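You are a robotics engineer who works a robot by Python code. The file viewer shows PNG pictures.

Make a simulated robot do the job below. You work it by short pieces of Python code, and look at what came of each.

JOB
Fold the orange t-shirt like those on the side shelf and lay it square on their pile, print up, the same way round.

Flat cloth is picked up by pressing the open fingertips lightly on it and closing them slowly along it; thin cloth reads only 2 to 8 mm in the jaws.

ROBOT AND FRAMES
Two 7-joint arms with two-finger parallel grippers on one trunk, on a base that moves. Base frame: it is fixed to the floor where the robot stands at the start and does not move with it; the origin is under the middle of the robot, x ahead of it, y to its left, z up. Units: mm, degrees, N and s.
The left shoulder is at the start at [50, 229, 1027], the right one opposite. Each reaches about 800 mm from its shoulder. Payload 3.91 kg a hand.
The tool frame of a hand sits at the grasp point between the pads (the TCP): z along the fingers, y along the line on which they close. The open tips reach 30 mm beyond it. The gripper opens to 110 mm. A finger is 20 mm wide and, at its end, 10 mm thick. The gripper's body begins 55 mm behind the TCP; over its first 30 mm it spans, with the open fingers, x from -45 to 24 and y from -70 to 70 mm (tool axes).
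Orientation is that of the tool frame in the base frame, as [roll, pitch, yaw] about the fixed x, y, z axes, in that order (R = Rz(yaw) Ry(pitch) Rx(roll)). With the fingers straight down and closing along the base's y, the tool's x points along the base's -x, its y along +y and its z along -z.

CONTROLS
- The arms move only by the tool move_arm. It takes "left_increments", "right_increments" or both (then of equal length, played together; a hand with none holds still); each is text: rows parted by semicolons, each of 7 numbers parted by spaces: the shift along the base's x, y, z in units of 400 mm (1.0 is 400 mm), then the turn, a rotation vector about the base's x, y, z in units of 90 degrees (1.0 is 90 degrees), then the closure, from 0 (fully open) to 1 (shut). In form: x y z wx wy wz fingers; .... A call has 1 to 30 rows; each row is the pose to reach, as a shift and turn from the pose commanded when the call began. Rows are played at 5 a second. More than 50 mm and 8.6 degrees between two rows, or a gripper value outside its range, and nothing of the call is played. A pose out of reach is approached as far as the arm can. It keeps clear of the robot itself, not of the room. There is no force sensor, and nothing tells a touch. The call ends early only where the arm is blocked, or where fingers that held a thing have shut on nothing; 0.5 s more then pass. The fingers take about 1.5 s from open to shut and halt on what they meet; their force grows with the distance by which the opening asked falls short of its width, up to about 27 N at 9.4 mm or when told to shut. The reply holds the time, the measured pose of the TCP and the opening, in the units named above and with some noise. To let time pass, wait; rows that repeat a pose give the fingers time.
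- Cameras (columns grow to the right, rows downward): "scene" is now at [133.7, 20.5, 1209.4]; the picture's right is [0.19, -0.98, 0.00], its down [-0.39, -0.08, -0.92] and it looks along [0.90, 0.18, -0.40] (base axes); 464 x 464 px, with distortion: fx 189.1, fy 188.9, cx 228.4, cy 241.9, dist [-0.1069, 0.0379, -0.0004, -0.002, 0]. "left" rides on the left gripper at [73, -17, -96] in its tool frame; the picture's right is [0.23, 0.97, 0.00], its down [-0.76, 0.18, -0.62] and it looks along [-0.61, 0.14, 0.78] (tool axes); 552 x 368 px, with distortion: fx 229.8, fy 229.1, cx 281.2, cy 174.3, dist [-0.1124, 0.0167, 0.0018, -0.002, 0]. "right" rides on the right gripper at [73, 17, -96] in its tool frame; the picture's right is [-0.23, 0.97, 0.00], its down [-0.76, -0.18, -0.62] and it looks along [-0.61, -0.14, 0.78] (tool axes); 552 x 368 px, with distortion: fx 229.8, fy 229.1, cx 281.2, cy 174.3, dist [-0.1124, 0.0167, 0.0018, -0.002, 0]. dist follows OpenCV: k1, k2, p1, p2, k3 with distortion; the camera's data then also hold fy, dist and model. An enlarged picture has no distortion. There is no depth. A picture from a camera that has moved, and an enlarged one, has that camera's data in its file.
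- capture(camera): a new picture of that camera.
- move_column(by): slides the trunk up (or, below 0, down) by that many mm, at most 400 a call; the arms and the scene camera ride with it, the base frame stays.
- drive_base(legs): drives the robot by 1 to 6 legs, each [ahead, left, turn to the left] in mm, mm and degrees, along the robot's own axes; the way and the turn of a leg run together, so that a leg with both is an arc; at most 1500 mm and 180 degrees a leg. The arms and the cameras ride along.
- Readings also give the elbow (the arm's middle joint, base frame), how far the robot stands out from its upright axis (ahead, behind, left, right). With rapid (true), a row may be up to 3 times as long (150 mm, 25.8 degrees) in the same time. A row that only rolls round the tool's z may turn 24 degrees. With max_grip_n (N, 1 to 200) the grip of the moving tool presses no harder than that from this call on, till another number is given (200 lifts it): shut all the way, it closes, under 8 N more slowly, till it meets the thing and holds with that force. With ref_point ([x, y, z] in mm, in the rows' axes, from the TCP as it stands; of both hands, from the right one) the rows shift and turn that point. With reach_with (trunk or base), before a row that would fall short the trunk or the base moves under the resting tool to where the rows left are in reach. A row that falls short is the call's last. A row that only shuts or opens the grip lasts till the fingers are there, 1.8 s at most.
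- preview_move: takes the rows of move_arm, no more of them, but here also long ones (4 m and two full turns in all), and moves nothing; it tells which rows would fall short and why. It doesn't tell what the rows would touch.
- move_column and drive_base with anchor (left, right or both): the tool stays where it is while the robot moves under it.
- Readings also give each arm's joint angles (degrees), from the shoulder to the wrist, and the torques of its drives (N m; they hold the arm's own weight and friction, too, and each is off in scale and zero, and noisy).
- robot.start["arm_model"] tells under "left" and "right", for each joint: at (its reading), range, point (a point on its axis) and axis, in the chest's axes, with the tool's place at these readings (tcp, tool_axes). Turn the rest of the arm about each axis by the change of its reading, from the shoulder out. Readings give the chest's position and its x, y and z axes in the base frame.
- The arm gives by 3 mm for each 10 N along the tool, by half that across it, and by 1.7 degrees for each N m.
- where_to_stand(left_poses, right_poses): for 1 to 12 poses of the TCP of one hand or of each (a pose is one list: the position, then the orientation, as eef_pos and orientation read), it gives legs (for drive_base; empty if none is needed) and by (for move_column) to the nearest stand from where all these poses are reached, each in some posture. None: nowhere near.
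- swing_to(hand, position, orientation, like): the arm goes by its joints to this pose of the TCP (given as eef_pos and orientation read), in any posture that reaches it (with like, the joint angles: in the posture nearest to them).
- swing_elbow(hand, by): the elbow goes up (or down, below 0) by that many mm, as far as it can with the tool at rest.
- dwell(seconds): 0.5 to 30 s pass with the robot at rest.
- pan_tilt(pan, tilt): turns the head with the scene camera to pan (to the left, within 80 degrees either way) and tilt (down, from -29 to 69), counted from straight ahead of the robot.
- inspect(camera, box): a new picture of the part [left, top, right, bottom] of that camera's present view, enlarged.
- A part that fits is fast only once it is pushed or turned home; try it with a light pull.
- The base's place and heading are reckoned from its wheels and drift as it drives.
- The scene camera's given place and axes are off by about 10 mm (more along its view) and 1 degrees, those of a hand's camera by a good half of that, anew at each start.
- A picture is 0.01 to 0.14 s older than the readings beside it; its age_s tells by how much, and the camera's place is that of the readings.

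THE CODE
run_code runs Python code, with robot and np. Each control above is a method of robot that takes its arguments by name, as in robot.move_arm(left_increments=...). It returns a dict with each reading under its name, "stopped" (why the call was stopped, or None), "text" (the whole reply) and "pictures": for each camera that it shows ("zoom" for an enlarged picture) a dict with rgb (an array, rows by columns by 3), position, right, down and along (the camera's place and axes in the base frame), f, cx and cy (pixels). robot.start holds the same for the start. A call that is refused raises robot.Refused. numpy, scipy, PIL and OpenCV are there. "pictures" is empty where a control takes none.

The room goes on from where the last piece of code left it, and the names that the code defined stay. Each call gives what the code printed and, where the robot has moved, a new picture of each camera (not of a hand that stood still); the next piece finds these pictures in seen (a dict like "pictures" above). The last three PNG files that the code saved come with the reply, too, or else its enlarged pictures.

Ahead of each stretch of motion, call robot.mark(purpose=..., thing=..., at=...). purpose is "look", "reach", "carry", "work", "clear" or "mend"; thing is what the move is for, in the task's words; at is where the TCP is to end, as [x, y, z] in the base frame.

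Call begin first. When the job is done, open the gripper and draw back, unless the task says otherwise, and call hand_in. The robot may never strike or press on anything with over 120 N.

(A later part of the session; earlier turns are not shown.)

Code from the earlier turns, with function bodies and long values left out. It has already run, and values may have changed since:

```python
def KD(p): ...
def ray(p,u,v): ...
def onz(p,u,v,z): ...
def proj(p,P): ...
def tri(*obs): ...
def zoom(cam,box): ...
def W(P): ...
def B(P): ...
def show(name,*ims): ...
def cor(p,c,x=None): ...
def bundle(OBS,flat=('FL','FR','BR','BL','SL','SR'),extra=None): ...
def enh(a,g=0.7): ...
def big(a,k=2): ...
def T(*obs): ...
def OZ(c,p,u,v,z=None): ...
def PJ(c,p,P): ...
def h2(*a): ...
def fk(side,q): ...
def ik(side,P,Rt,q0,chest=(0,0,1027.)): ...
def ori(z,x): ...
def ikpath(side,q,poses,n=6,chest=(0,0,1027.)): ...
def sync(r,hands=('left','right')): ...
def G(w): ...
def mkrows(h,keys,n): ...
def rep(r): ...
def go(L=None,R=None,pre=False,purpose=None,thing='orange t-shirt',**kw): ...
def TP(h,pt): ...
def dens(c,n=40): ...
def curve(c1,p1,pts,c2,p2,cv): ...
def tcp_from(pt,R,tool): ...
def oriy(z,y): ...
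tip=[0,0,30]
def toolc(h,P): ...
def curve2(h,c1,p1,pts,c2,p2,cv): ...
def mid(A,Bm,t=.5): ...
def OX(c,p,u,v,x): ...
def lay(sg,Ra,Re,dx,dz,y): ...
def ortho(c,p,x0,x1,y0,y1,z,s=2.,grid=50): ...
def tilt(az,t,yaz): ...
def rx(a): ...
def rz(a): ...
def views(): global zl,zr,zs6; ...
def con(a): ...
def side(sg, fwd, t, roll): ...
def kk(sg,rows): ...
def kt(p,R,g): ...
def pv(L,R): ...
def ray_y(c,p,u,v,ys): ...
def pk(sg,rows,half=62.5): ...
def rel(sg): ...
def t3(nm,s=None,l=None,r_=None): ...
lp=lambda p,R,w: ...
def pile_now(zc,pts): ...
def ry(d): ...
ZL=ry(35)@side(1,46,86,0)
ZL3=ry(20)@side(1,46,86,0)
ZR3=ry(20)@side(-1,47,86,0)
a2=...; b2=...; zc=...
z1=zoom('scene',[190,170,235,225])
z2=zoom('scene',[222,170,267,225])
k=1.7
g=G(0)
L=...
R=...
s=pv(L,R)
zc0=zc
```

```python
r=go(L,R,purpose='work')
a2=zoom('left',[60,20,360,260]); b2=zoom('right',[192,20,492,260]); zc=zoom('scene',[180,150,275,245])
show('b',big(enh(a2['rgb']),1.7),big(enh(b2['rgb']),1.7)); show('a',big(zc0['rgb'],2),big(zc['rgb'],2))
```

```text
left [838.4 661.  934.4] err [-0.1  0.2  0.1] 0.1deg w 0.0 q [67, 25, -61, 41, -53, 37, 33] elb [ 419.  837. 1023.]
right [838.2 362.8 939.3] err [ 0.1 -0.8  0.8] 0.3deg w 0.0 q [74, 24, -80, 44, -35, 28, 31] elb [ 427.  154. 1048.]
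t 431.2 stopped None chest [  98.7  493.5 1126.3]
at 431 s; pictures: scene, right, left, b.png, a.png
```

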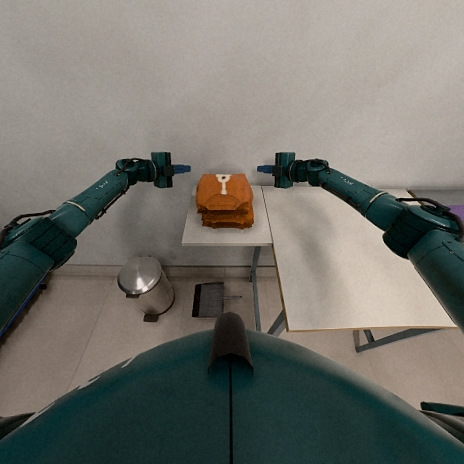

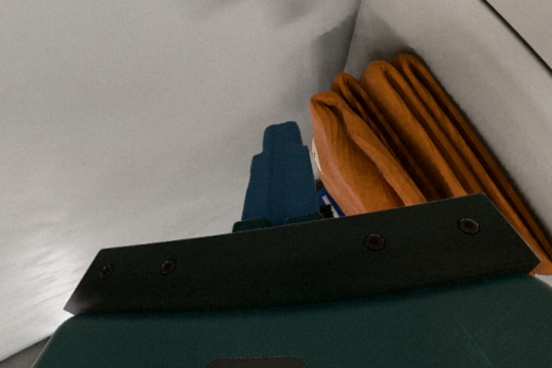

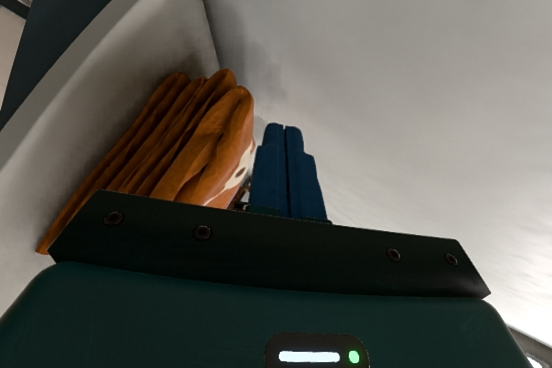

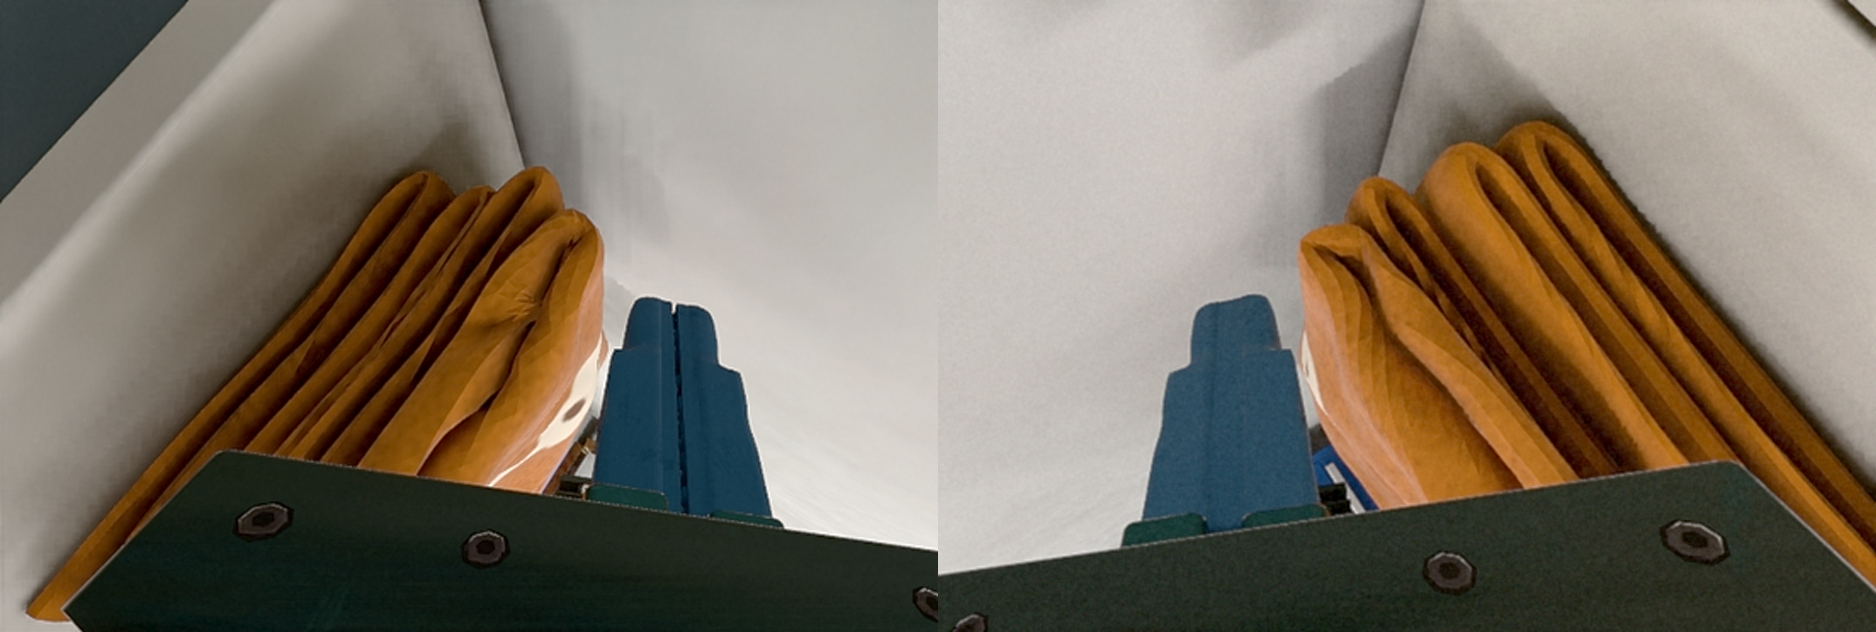

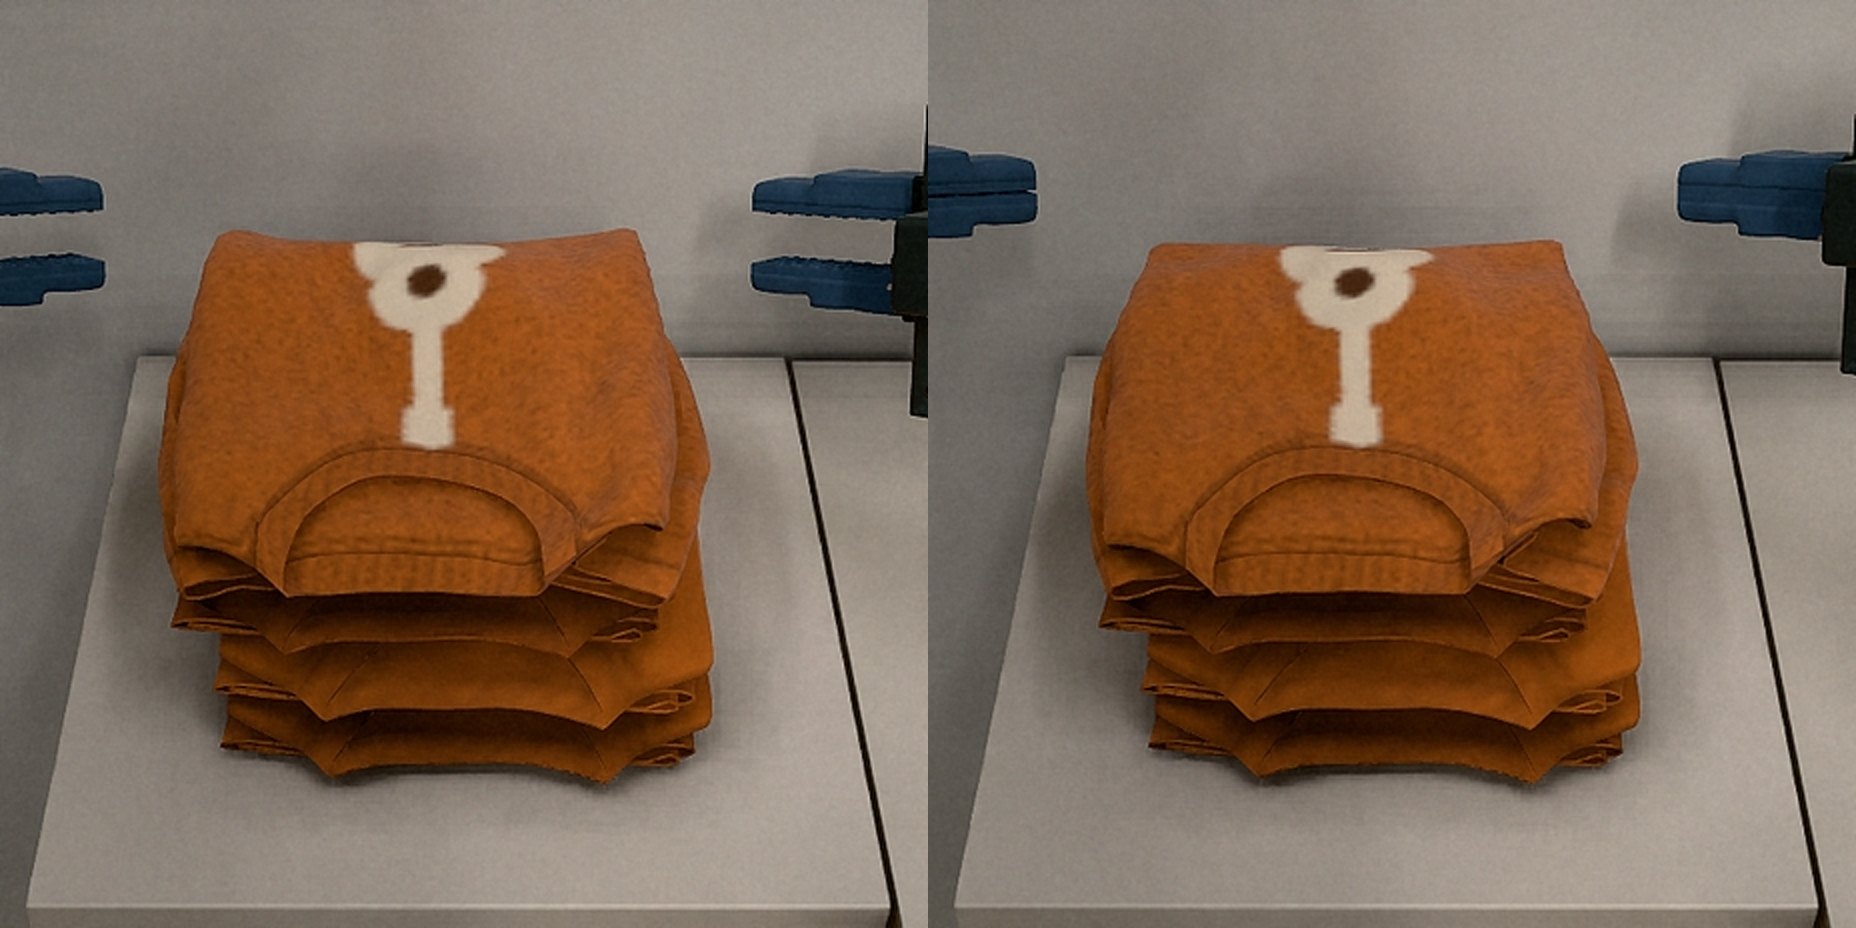

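```python
k=1.7
ql=cor(a2,'left'); qs=cor(zc,'scene'); qr=cor(b2,'right')
P,e=tri((ql,574/k,408/k),(qs,(1354-928)/2,282/2)); print('hole',W(P),e)
P,e=tri((qr,(1307-938)/k,370/k),(qs,(1354-928)/2,282/2)); print('hole R',W(P),e)
for nm,(u,v) in dict(sil1=(608,345),sil2=(596,410),sil3=(560,470),edge1=(590,240),edge2=(575,310),edge3=(535,390),edge4=(470,470),apex=(575,210)).items():
    print('L',nm,ray_y('left',a2,u/k,v/k,[597,560,512,460]))
for nm,(u,v) in dict(apex=(1303,238),sil=(1302,330),sil2=(1320,420),sil3=(1365,490),edge=(1340,310),edge2=(1385,400),edge3=(1440,480)).items():
    print('R',nm,ray_y('right',b2,(u-938)/k,v/k,[428,460,512,560]))
a3=zoom('left',[150,70,290,230]); b3=zoom('right',[280,70,420,230])
show('b',big(enh(a3['rgb']),2),big(enh(b3['rgb']),2))
```

```text
hole [837.2 512.3 901.3] [0.8, 0.8]
hole R [857.5 512.9 898. ] [8.5, 8.5]
L sil1 [[857.0, 597.0, 910.0], [865.0, 560.0, 905.0], [876.0, 512.0, 899.0], [887.0, 460.0, 892.0]]
L sil2 [[835.0, 597.0, 919.0], [838.0, 560.0, 916.0], [843.0, 512.0, 912.0], [848.0, 460.0, 908.0]]
L sil3 [[810.0, 597.0, 920.0], [809.0, 560.0, 917.0], [807.0, 512.0, 913.0], [805.0, 460.0, 909.0]]
L edge1 [[887.0, 597.0, 883.0], [901.0, 560.0, 873.0], [919.0, 512.0, 859.0], [939.0, 460.0, 845.0]]
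L edge2 [[861.0, 597.0, 893.0], [870.0, 560.0, 885.0], [882.0, 512.0, 874.0], [894.0, 460.0, 862.0]]
L edge3 [[829.0, 597.0, 897.0], [832.0, 560.0, 890.0], [835.0, 512.0, 880.0], [838.0, 460.0, 870.0]]
L edge4 [[794.0, 597.0, 894.0], [789.0, 560.0, 886.0], [784.0, 512.0, 876.0], [777.0, 460.0, 864.0]]
L apex [[894.0, 597.0, 872.0], [909.0, 560.0, 859.0], [929.0, 512.0, 843.0], [951.0, 460.0, 826.0]]
R apex [[889.0, 428.0, 890.0], [902.0, 460.0, 882.0], [922.0, 512.0, 868.0], [942.0, 560.0, 855.0]]
R sil [[860.0, 428.0, 909.0], [868.0, 460.0, 904.0], [881.0, 512.0, 896.0], [893.0, 560.0, 888.0]]
R sil2 [[830.0, 428.0, 922.0], [833.0, 460.0, 919.0], [837.0, 512.0, 914.0], [840.0, 560.0, 910.0]]
R sil3 [[802.0, 428.0, 922.0], [800.0, 460.0, 919.0], [796.0, 512.0, 915.0], [792.0, 560.0, 910.0]]
R edge [[859.0, 428.0, 895.0], [866.0, 460.0, 887.0], [879.0, 512.0, 874.0], [890.0, 560.0, 862.0]]
R edge2 [[824.0, 428.0, 900.0], [825.0, 460.0, 893.0], [828.0, 512.0, 882.0], [829.0, 560.0, 871.0]]
R edge3 [[792.0, 428.0, 900.0], [788.0, 460.0, 893.0], [781.0, 512.0, 882.0], [774.0, 560.0, 872.0]]
at 431 s; pictures: none, as the robot has not moved
```

View /tmp/b.png

```text
The path /tmp/b.png does not exist. Please provide a valid path.
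```

```python
import os; print(os.getcwd())
show('c',big(enh(a3['rgb']),1.7),big(enh(b3['rgb']),1.7))
print(a3['rgb'].shape)
```

```text
/workdir/runs/start0
(372, 552, 3)
at 431 s; pictures: c.png
```

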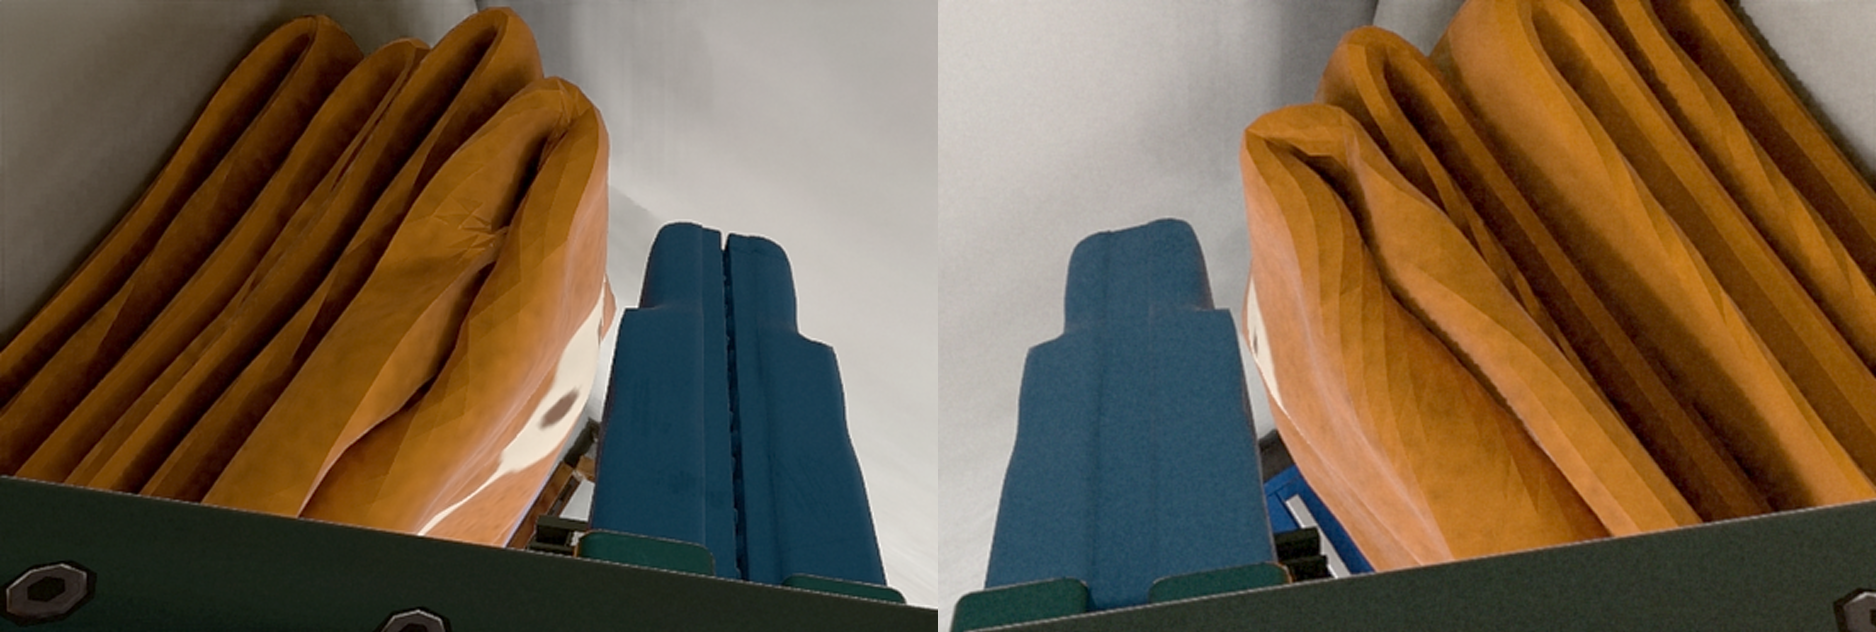

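```python
zc0=zc
L=[(4,*kt((824,590,928),ZL3,None)),(5,*kt((820,583,922),ZL3,None)),(10,*kt((820,578,891),ZL3,None)),(12,*kt((820,578,891),ZL3,None)),(16,*kt((818,579,924),ZL3,None)),(19,*kt((780,584,930),ZL3,None))]
R=[(4,*kt((824,434,933),ZR3,None)),(5,*kt((820,440,927),ZR3,None)),(10,*kt((820,445,895),ZR3,None)),(12,*kt((820,445,895),ZR3,None)),(16,*kt((818,444,928),ZR3,None)),(19,*kt((780,438,934),ZR3,None))]
s=pv(L,R); print(s)
if 'every row' in s:
    r=go(L,R,purpose='work')
    a2=zoom('left',[60,0,360,240]); b2=zoom('right',[192,0,492,240]); zc=zoom('scene',[180,150,275,245])
    show('b',big(enh(a2['rgb']),1.7),big(enh(b2['rgb']),1.7)); show('a',big(zc0['rgb'],2),big(zc['rgb'],2))
```

```text
left max step (18, np.float64(0.0)) | right max step (18, np.float64(0.0)) | every row is in reach | 
left [760.5 605.4 939.1] err [ 0.   0.6 -0.2] 0.2deg w 0.0 q [69, 39, -80, 76, -64, 15, 62] elb [ 388.  900. 1039.]
right [760.1 417.3 943.8] err [-0.1 -0.3  0.3] 0.3deg w 0.0 q [83, 34, -101, 77, -38, 3, 49] elb [ 412.  105. 1089.]
t 435.4 stopped None chest [  98.7  493.6 1126.3]
at 435 s; pictures: scene, right, left, b.png, a.png
```

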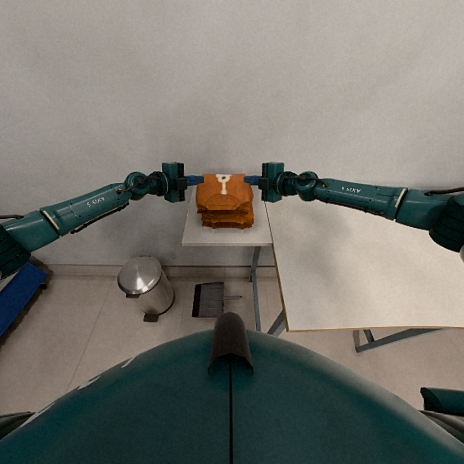

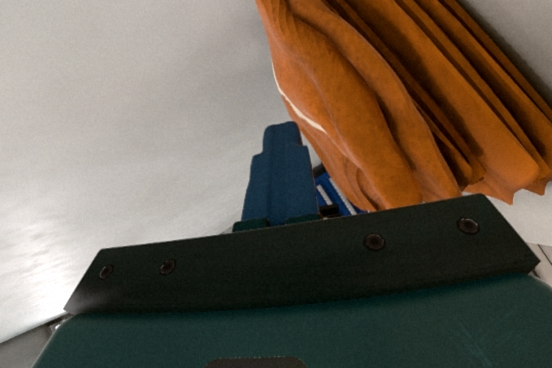

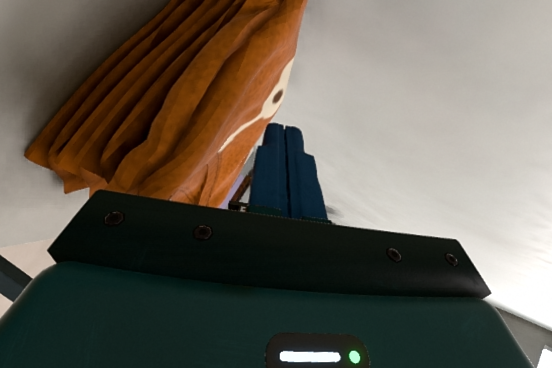

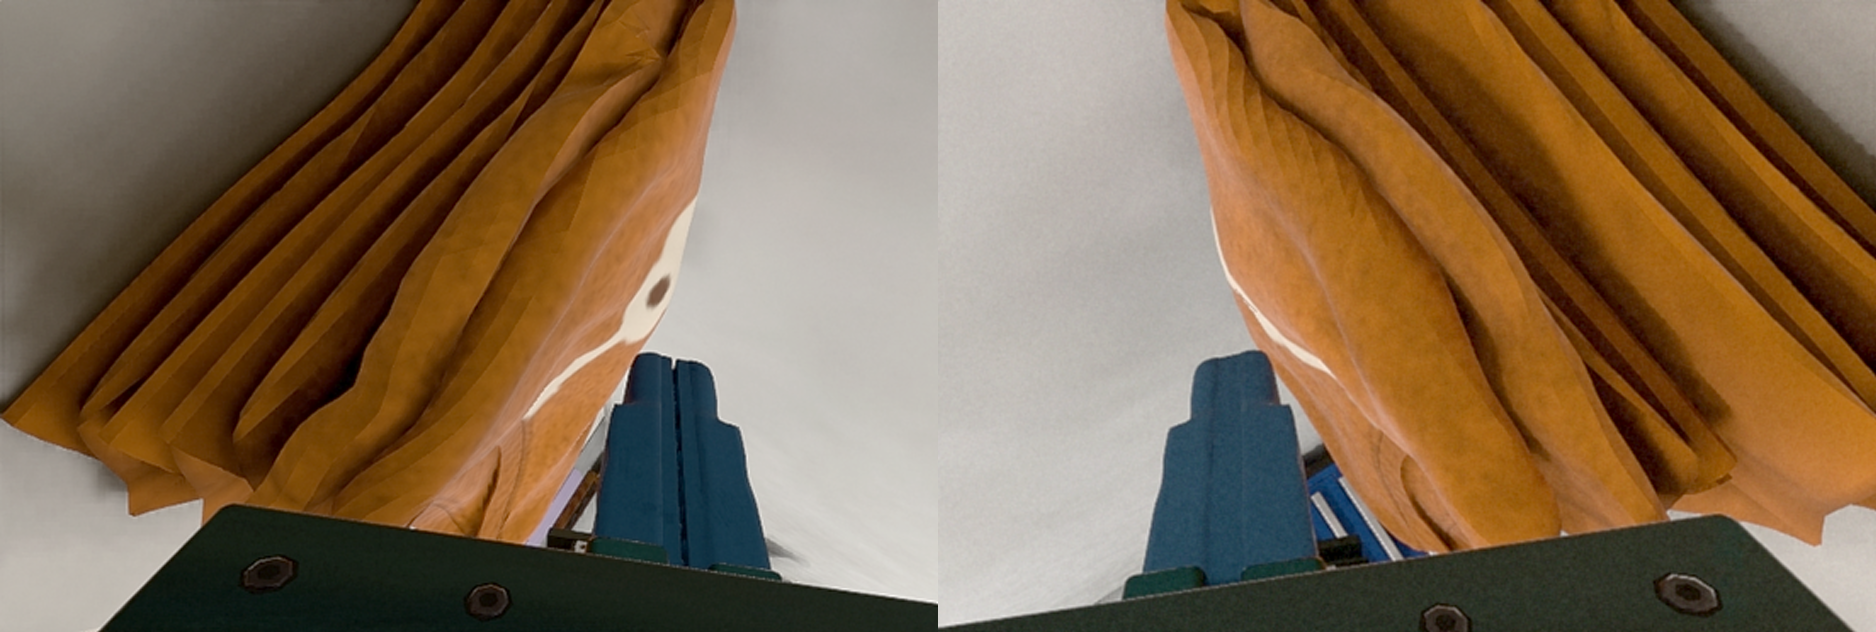

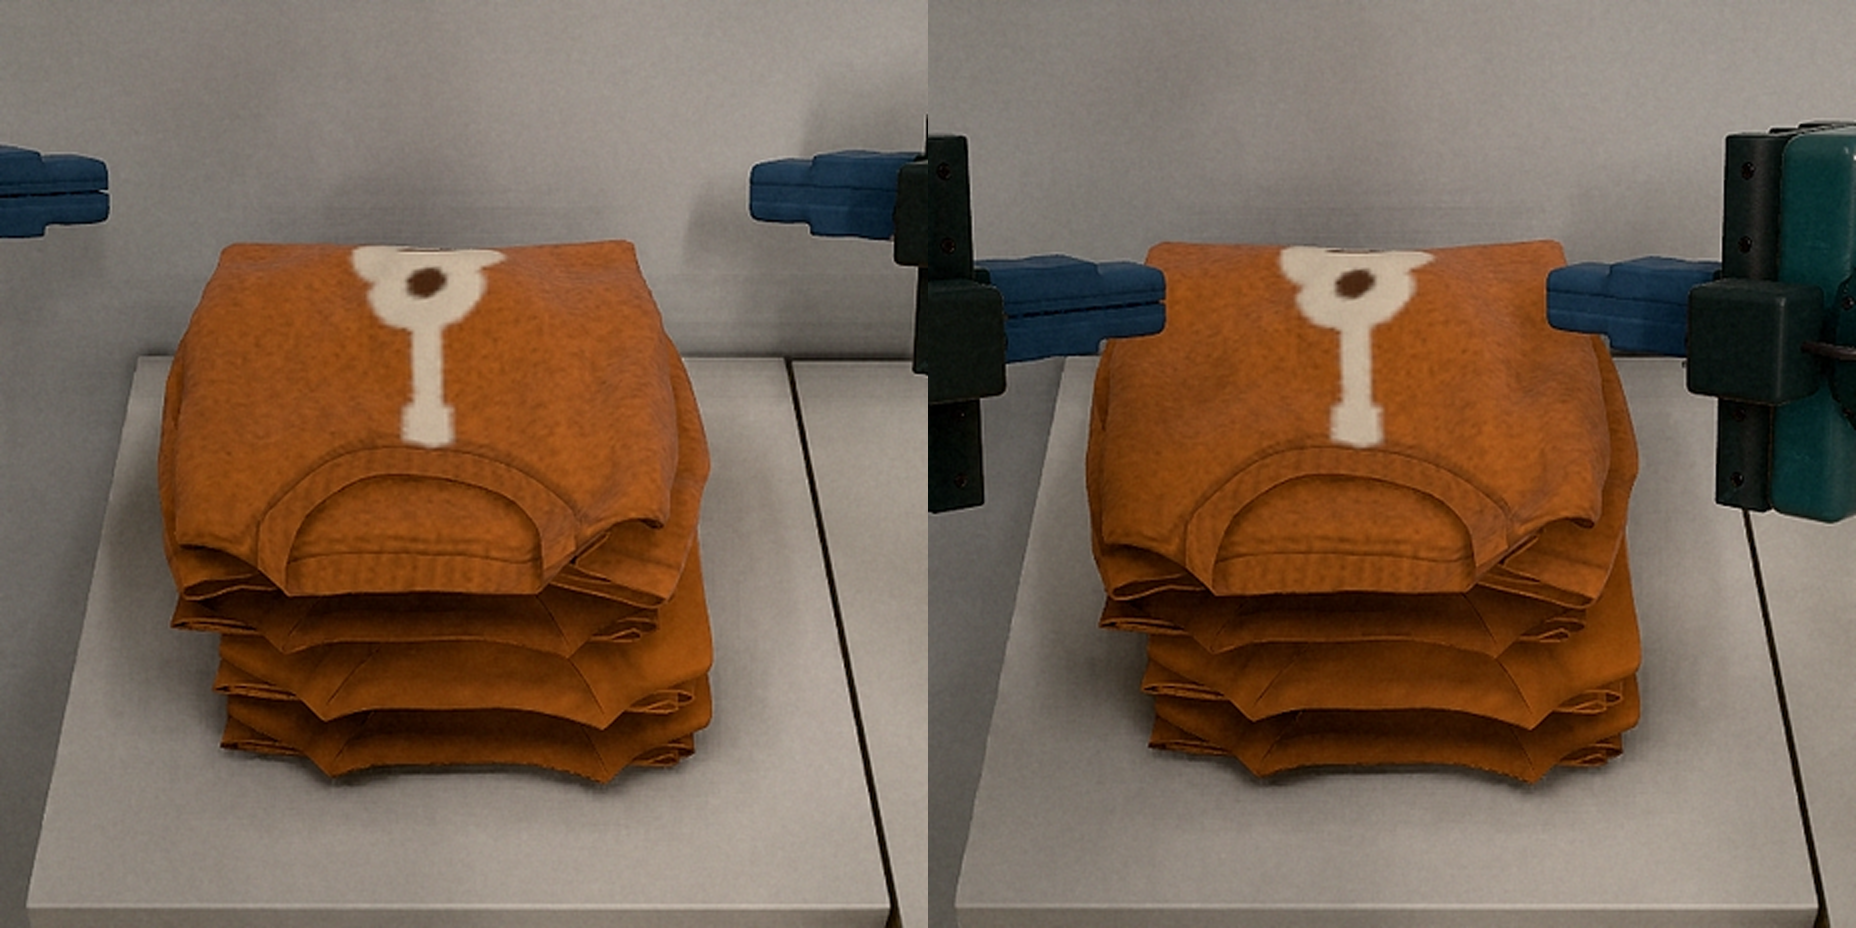

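```python
k=1.7
for nm,(u,v) in dict(s0=(700,190),s1=(668,305),s2=(620,385),s3=(580,460),s4=(535,535),n1=(715,100),n2=(640,205),n3=(570,300),n4=(500,410),n5=(440,490)).items():
    print('L',nm,ray_y('left',a2,u/k,v/k,[590,575,512,445,430]))
for nm,(u,v) in dict(s0=(1210,210),s1=(1235,295),s2=(1285,385),s3=(1340,470),s4=(1400,545),n1=(1195,130),n2=(1285,260),n3=(1345,370),n4=(1410,455),n5=(1460,540)).items():
    print('R',nm,ray_y('right',b2,(u-938)/k,v/k,[430,445,512,575,590]))
ql=cor(a2,'left'); qs=cor(zc,'scene')
P,e=tri((ql,658/k,291/k),(qs,(1354-928)/2,283/2)); print('hole',W(P),e)
```

```text
L s0 [[837.0, 590.0, 910.0], [847.0, 575.0, 906.0], [892.0, 512.0, 893.0], [939.0, 445.0, 879.0], [950.0, 430.0, 875.0]]
L s1 [[801.0, 590.0, 920.0], [808.0, 575.0, 918.0], [836.0, 512.0, 910.0], [867.0, 445.0, 901.0], [873.0, 430.0, 899.0]]
L s2 [[774.0, 590.0, 921.0], [778.0, 575.0, 919.0], [794.0, 512.0, 911.0], [811.0, 445.0, 903.0], [815.0, 430.0, 901.0]]
L s3 [[751.0, 590.0, 923.0], [752.0, 575.0, 922.0], [758.0, 512.0, 915.0], [763.0, 445.0, 907.0], [765.0, 430.0, 905.0]]
L s4 [[728.0, 590.0, 924.0], [727.0, 575.0, 923.0], [722.0, 512.0, 916.0], [717.0, 445.0, 909.0], [715.0, 430.0, 907.0]]
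L n1 [[864.0, 590.0, 898.0], [878.0, 575.0, 894.0], [935.0, 512.0, 875.0], [996.0, 445.0, 855.0], [1010.0, 430.0, 851.0]]
L n2 [[822.0, 590.0, 898.0], [831.0, 575.0, 893.0], [869.0, 512.0, 875.0], [910.0, 445.0, 854.0], [919.0, 430.0, 850.0]]
L n3 [[787.0, 590.0, 897.0], [792.0, 575.0, 892.0], [814.0, 512.0, 873.0], [837.0, 445.0, 853.0], [843.0, 430.0, 848.0]]
L n4 [[751.0, 590.0, 899.0], [752.0, 575.0, 894.0], [758.0, 512.0, 876.0], [763.0, 445.0, 856.0], [765.0, 430.0, 851.0]]
L n5 [[725.0, 590.0, 898.0], [724.0, 575.0, 893.0], [717.0, 512.0, 874.0], [711.0, 445.0, 854.0], [709.0, 430.0, 850.0]]
R s0 [[824.0, 430.0, 916.0], [834.0, 445.0, 913.0], [880.0, 512.0, 898.0], [922.0, 575.0, 885.0], [932.0, 590.0, 882.0]]
R s1 [[800.0, 430.0, 923.0], [807.0, 445.0, 921.0], [839.0, 512.0, 910.0], [870.0, 575.0, 901.0], [877.0, 590.0, 898.0]]
R s2 [[772.0, 430.0, 926.0], [776.0, 445.0, 924.0], [793.0, 512.0, 914.0], [810.0, 575.0, 906.0], [814.0, 590.0, 904.0]]
R s3 [[746.0, 430.0, 926.0], [747.0, 445.0, 924.0], [751.0, 512.0, 915.0], [755.0, 575.0, 907.0], [756.0, 590.0, 905.0]]
R s4 [[724.0, 430.0, 924.0], [722.0, 445.0, 922.0], [714.0, 512.0, 912.0], [707.0, 575.0, 903.0], [705.0, 590.0, 901.0]]
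R n1 [[847.0, 430.0, 907.0], [860.0, 445.0, 902.0], [917.0, 512.0, 883.0], [971.0, 575.0, 865.0], [984.0, 590.0, 861.0]]
R n2 [[800.0, 430.0, 907.0], [807.0, 445.0, 903.0], [840.0, 512.0, 884.0], [871.0, 575.0, 867.0], [878.0, 590.0, 862.0]]
R n3 [[767.0, 430.0, 911.0], [770.0, 445.0, 907.0], [785.0, 512.0, 890.0], [799.0, 575.0, 875.0], [802.0, 590.0, 871.0]]
R n4 [[740.0, 430.0, 910.0], [740.0, 445.0, 906.0], [741.0, 512.0, 889.0], [742.0, 575.0, 873.0], [742.0, 590.0, 869.0]]
R n5 [[718.0, 430.0, 912.0], [715.0, 445.0, 908.0], [704.0, 512.0, 892.0], [693.0, 575.0, 877.0], [691.0, 590.0, 873.0]]
hole [838.2 512.6 901.3] [1.7, 1.7]
at 435 s; pictures: none, as the robot has not moved
```

```python
zc0=zc
L=[(2,*kt((762,582,924),ZL3,None)),(7,*kt((760,578,891),ZL3,None)),(9,*kt((760,578,891),ZL3,None)),(13,*kt((760,580,924),ZL3,None)),(17,*kt((795,634,922),mid(ZL3,ZL,.4),None)),(21,*kt((838,634,880),ZL,None)),(25,*kt((846,624,842),ZL,None))]
R=[(2,*kt((762,440,929),ZR3,None)),(7,*kt((760,444,896),ZR3,None)),(9,*kt((760,444,896),ZR3,None)),(13,*kt((760,442,930),ZR3,None)),(17,*kt((760,385,945),ZR3,G(40))),(25,*kt((740,300,975),ZR3,G(80)))]
s=pv(L,R); print(s)
if 'every row' in s:
    r=go(L,R,purpose='work')
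    a2=zoom('left',[130,40,370,230]); zc=zoom('scene',[180,150,275,245])
    show('b',big(enh(a2['rgb']),2.5)); show('a',big(zc0['rgb'],2),big(zc['rgb'],2))
```

```text
left max step (22, np.float64(3.0)) | right max step (19, np.float64(0.0)) | every row is in reach | 
left [829.8 644.8 855.3] err [ 0.2  0.  -0.8] 0.2deg w 0.0 q [68, 15, -68, 22, -49, 45, 36] elb [ 435.  785. 1021.]
right [720.5 279.3 985.1] err [ 0.4 -0.2  0.6] 0.3deg w 79.6 q [82, 57, -94, 88, -35, 16, 42] elb [ 331.   16. 1100.]
t 440.8 stopped None chest [  98.7  493.6 1126.3]
at 441 s; pictures: scene, right, left, b.png, a.png
```

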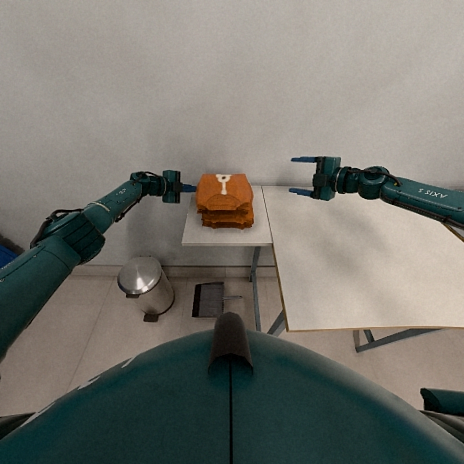

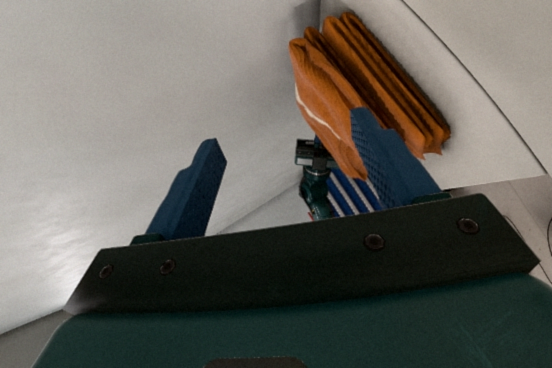

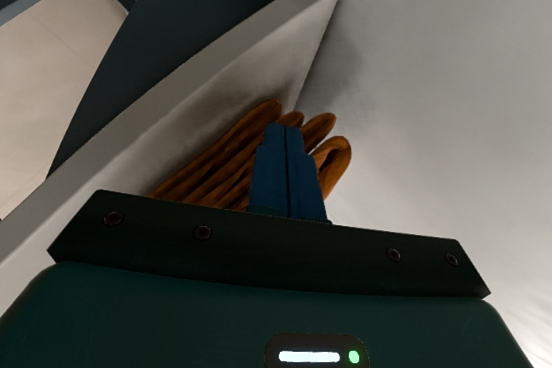

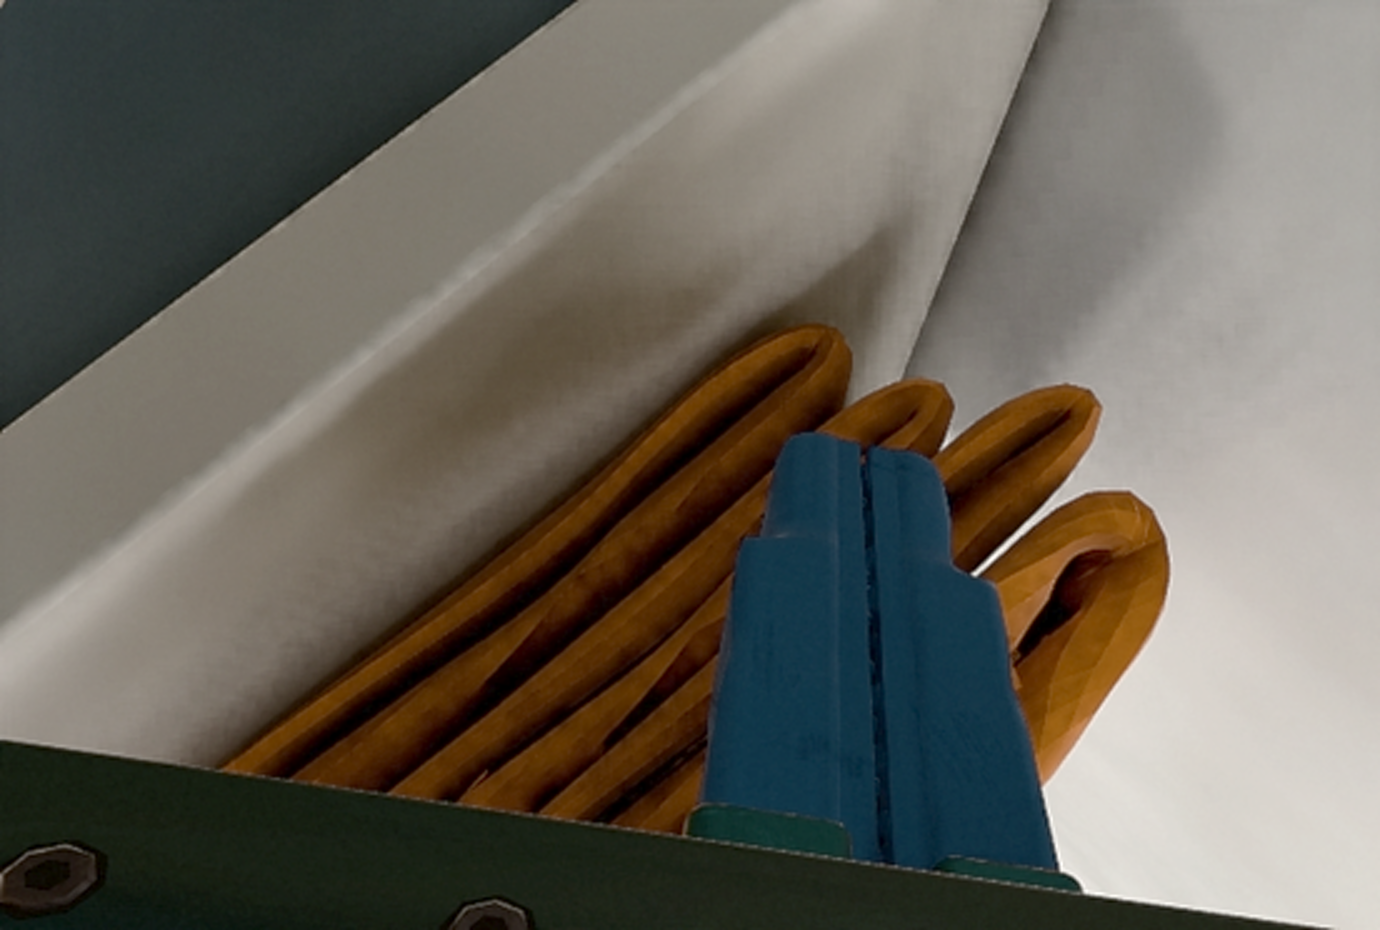

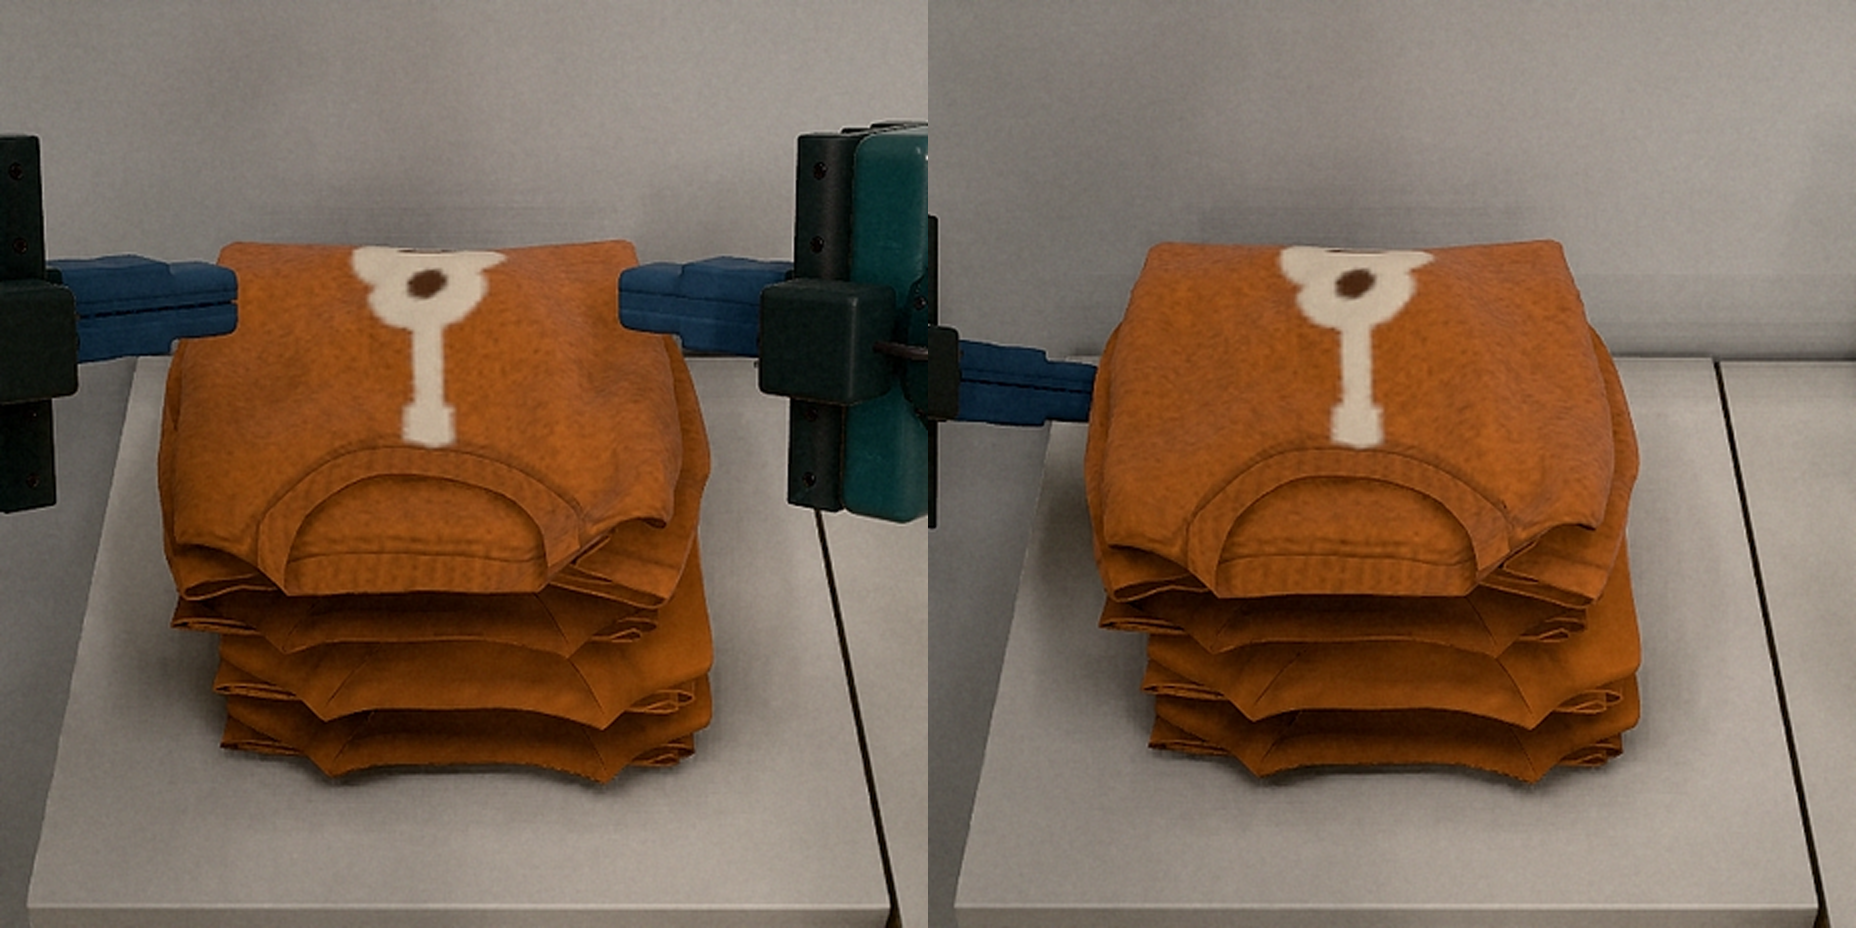

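```python
zc0=zc
L=[(2,*kt((843,613,843),ZL,None)),(9,*kt((835,597,843),ZL,None))]
s=pv(L,None); print(s)
if 'every row' in s:
    r=go(L,None,purpose='mend',thing='pile of t-shirts')
    a2=zoom('left',[130,40,370,230]); zc=zoom('scene',[180,150,275,245])
    show('b',big(enh(a2['rgb']),2)); show('a',big(zc0['rgb'],2),big(zc['rgb'],2))
```

```text
left max step (6, np.float64(0.0)) | every row is in reach | 
left [818.8 617.6 856.8] err [ 0.3 -0.2 -0.3] 0.1deg w 0.0 q [67, 19, -71, 35, -52, 38, 44] elb [ 427.  805. 1014.]
right [720.7 279.2 985.3] err [ 0.6 -0.4  0.8] 0.3deg w 79.6 q [82, 57, -94, 88, -35, 16, 42] elb [ 331.   16. 1100.]
t 443.0 stopped None chest [  98.7  493.6 1126.3]
at 443 s; pictures: scene, left, b.png, a.png
```

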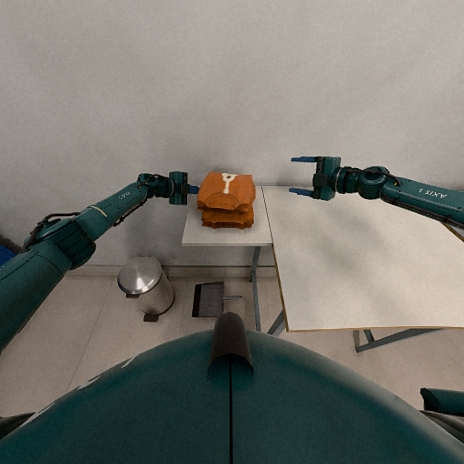

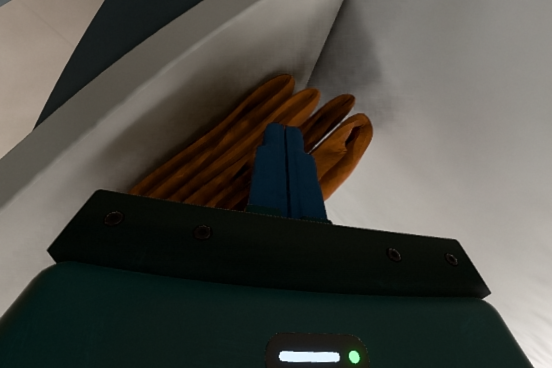

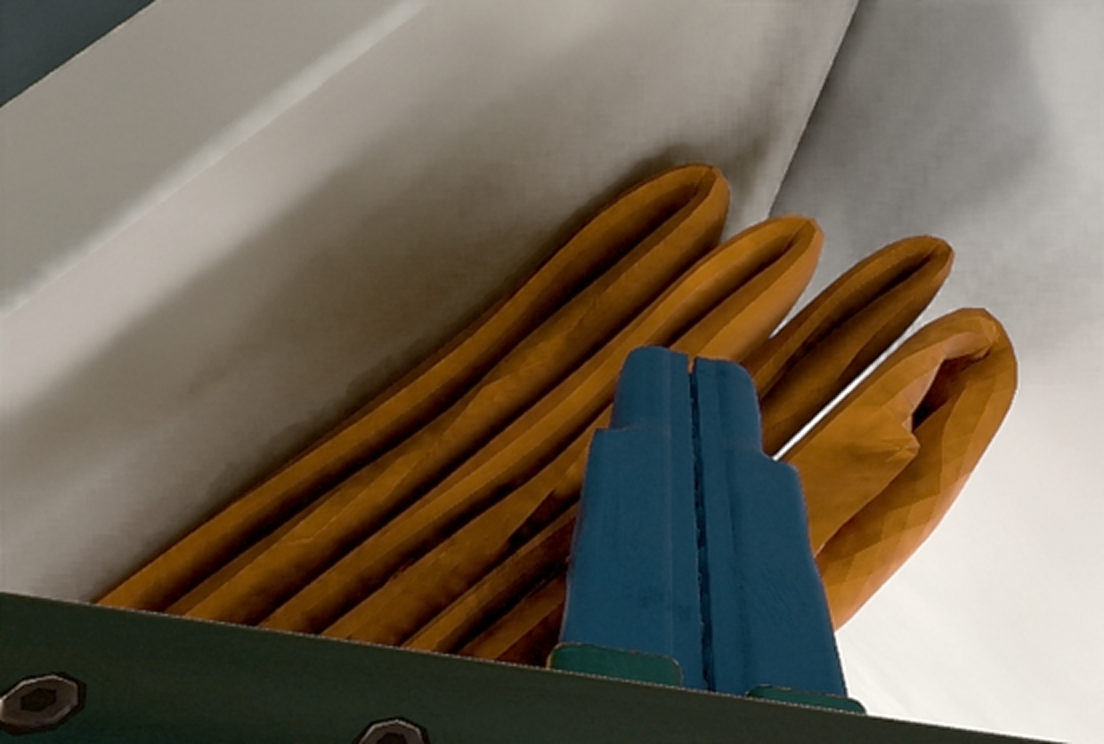

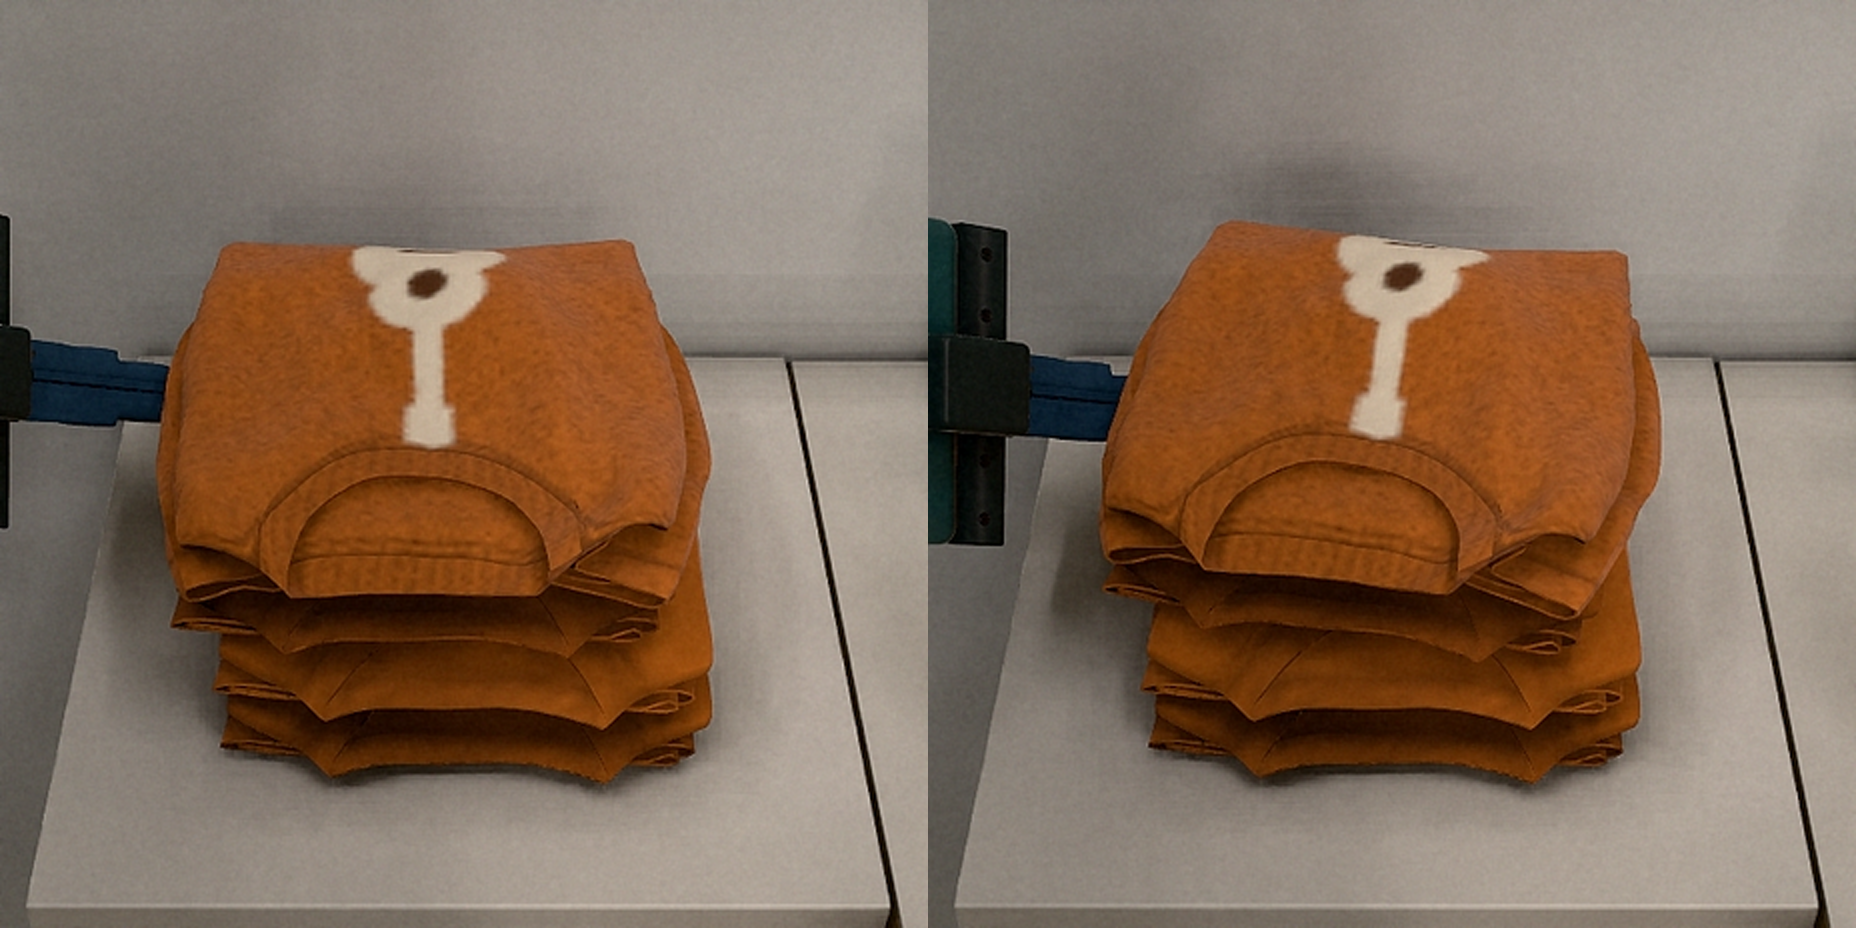

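```python
o=928
pile_now(zc,[('ours',((1203-o,570),(1455-o,594)),877),('top',((1198-o,628),(1482-o,661)),851),('mid',((1255-o,721),(1534-o,728)),831),('bot',((1260-o,778),(1535-o,783)),809)])
pile_now(zc0,[('ours0',((289,593),(545,595)),877),('top0',((285,654),(573,657)),851)])
for nm,(u,v),z in [('topL',(1103-o,590),851),('topR',(1580-o,630),851),('farL',(1220-o,224),892),('farR',(1627-o,254),892)]:
    print(nm,OZ('scene',zc,*h2(u,v),z).round(0))
print(TP('left',(0,0,30)),[TP('left',(x,y,30)).round(0).tolist() for x in(-10,10) for y in(-10,10)])
```

```text
ours neck mid [689. 519.] yaw -8.2 centre [799. 504.]
top neck mid [687. 516.] yaw -9.6 centre [796. 498.]
mid neck mid [667. 497.] yaw -2.0 centre [778. 493.]
bot neck mid [661. 496.] yaw -1.4 centre [772. 493.]
ours0 neck mid [683. 514.] yaw -0.6 centre [794. 512.]
top0 neck mid [681. 510.] yaw -0.8 centre [792. 508.]
topL [715. 602. 851.]
topR [694. 431. 851.]
farL [894. 568. 892.]
farR [872. 404. 892.]
[835.3 596.8 842.7] [[823.0, 590.0, 839.0], [836.0, 589.0, 855.0], [835.0, 605.0, 831.0], [847.0, 604.0, 847.0]]
at 443 s; pictures: none, as the robot has not moved
```

```python
zc0=zc
L=[(3,*kt((830,620,845),ZL,None)),(8,*kt((742,630,846),ZL,None)),(10,*kt((737,618,846),ZL,None)),(16,*kt((735,603,846),ZL,None))]
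s=pv(L,None); print(s)
if 'every row' in s:
    r=go(L,None,purpose='mend',thing='pile of t-shirts')
    a2=zoom('left',[100,20,400,250]); zc=zoom('scene',[180,150,275,245])
    show('b',big(enh(a2['rgb']),2)); show('a',big(zc0['rgb'],2),big(zc['rgb'],2))
```

```text
left max step (25, np.float64(0.0)) | every row is in reach | 
left [718.7 624.  859.5] err [ 0.1  0.2 -0.6] 0.2deg w 0.0 q [66, 42, -85, 78, -62, 19, 68] elb [ 372.  915. 1028.]
right [720.7 279.2 985.4] err [ 0.6 -0.4  0.9] 0.3deg w 79.6 q [82, 57, -94, 88, -35, 16, 42] elb [ 331.   16. 1100.]
t 446.3 stopped None chest [  98.7  493.6 1126.3]
at 446 s; pictures: scene, left, b.png, a.png
```

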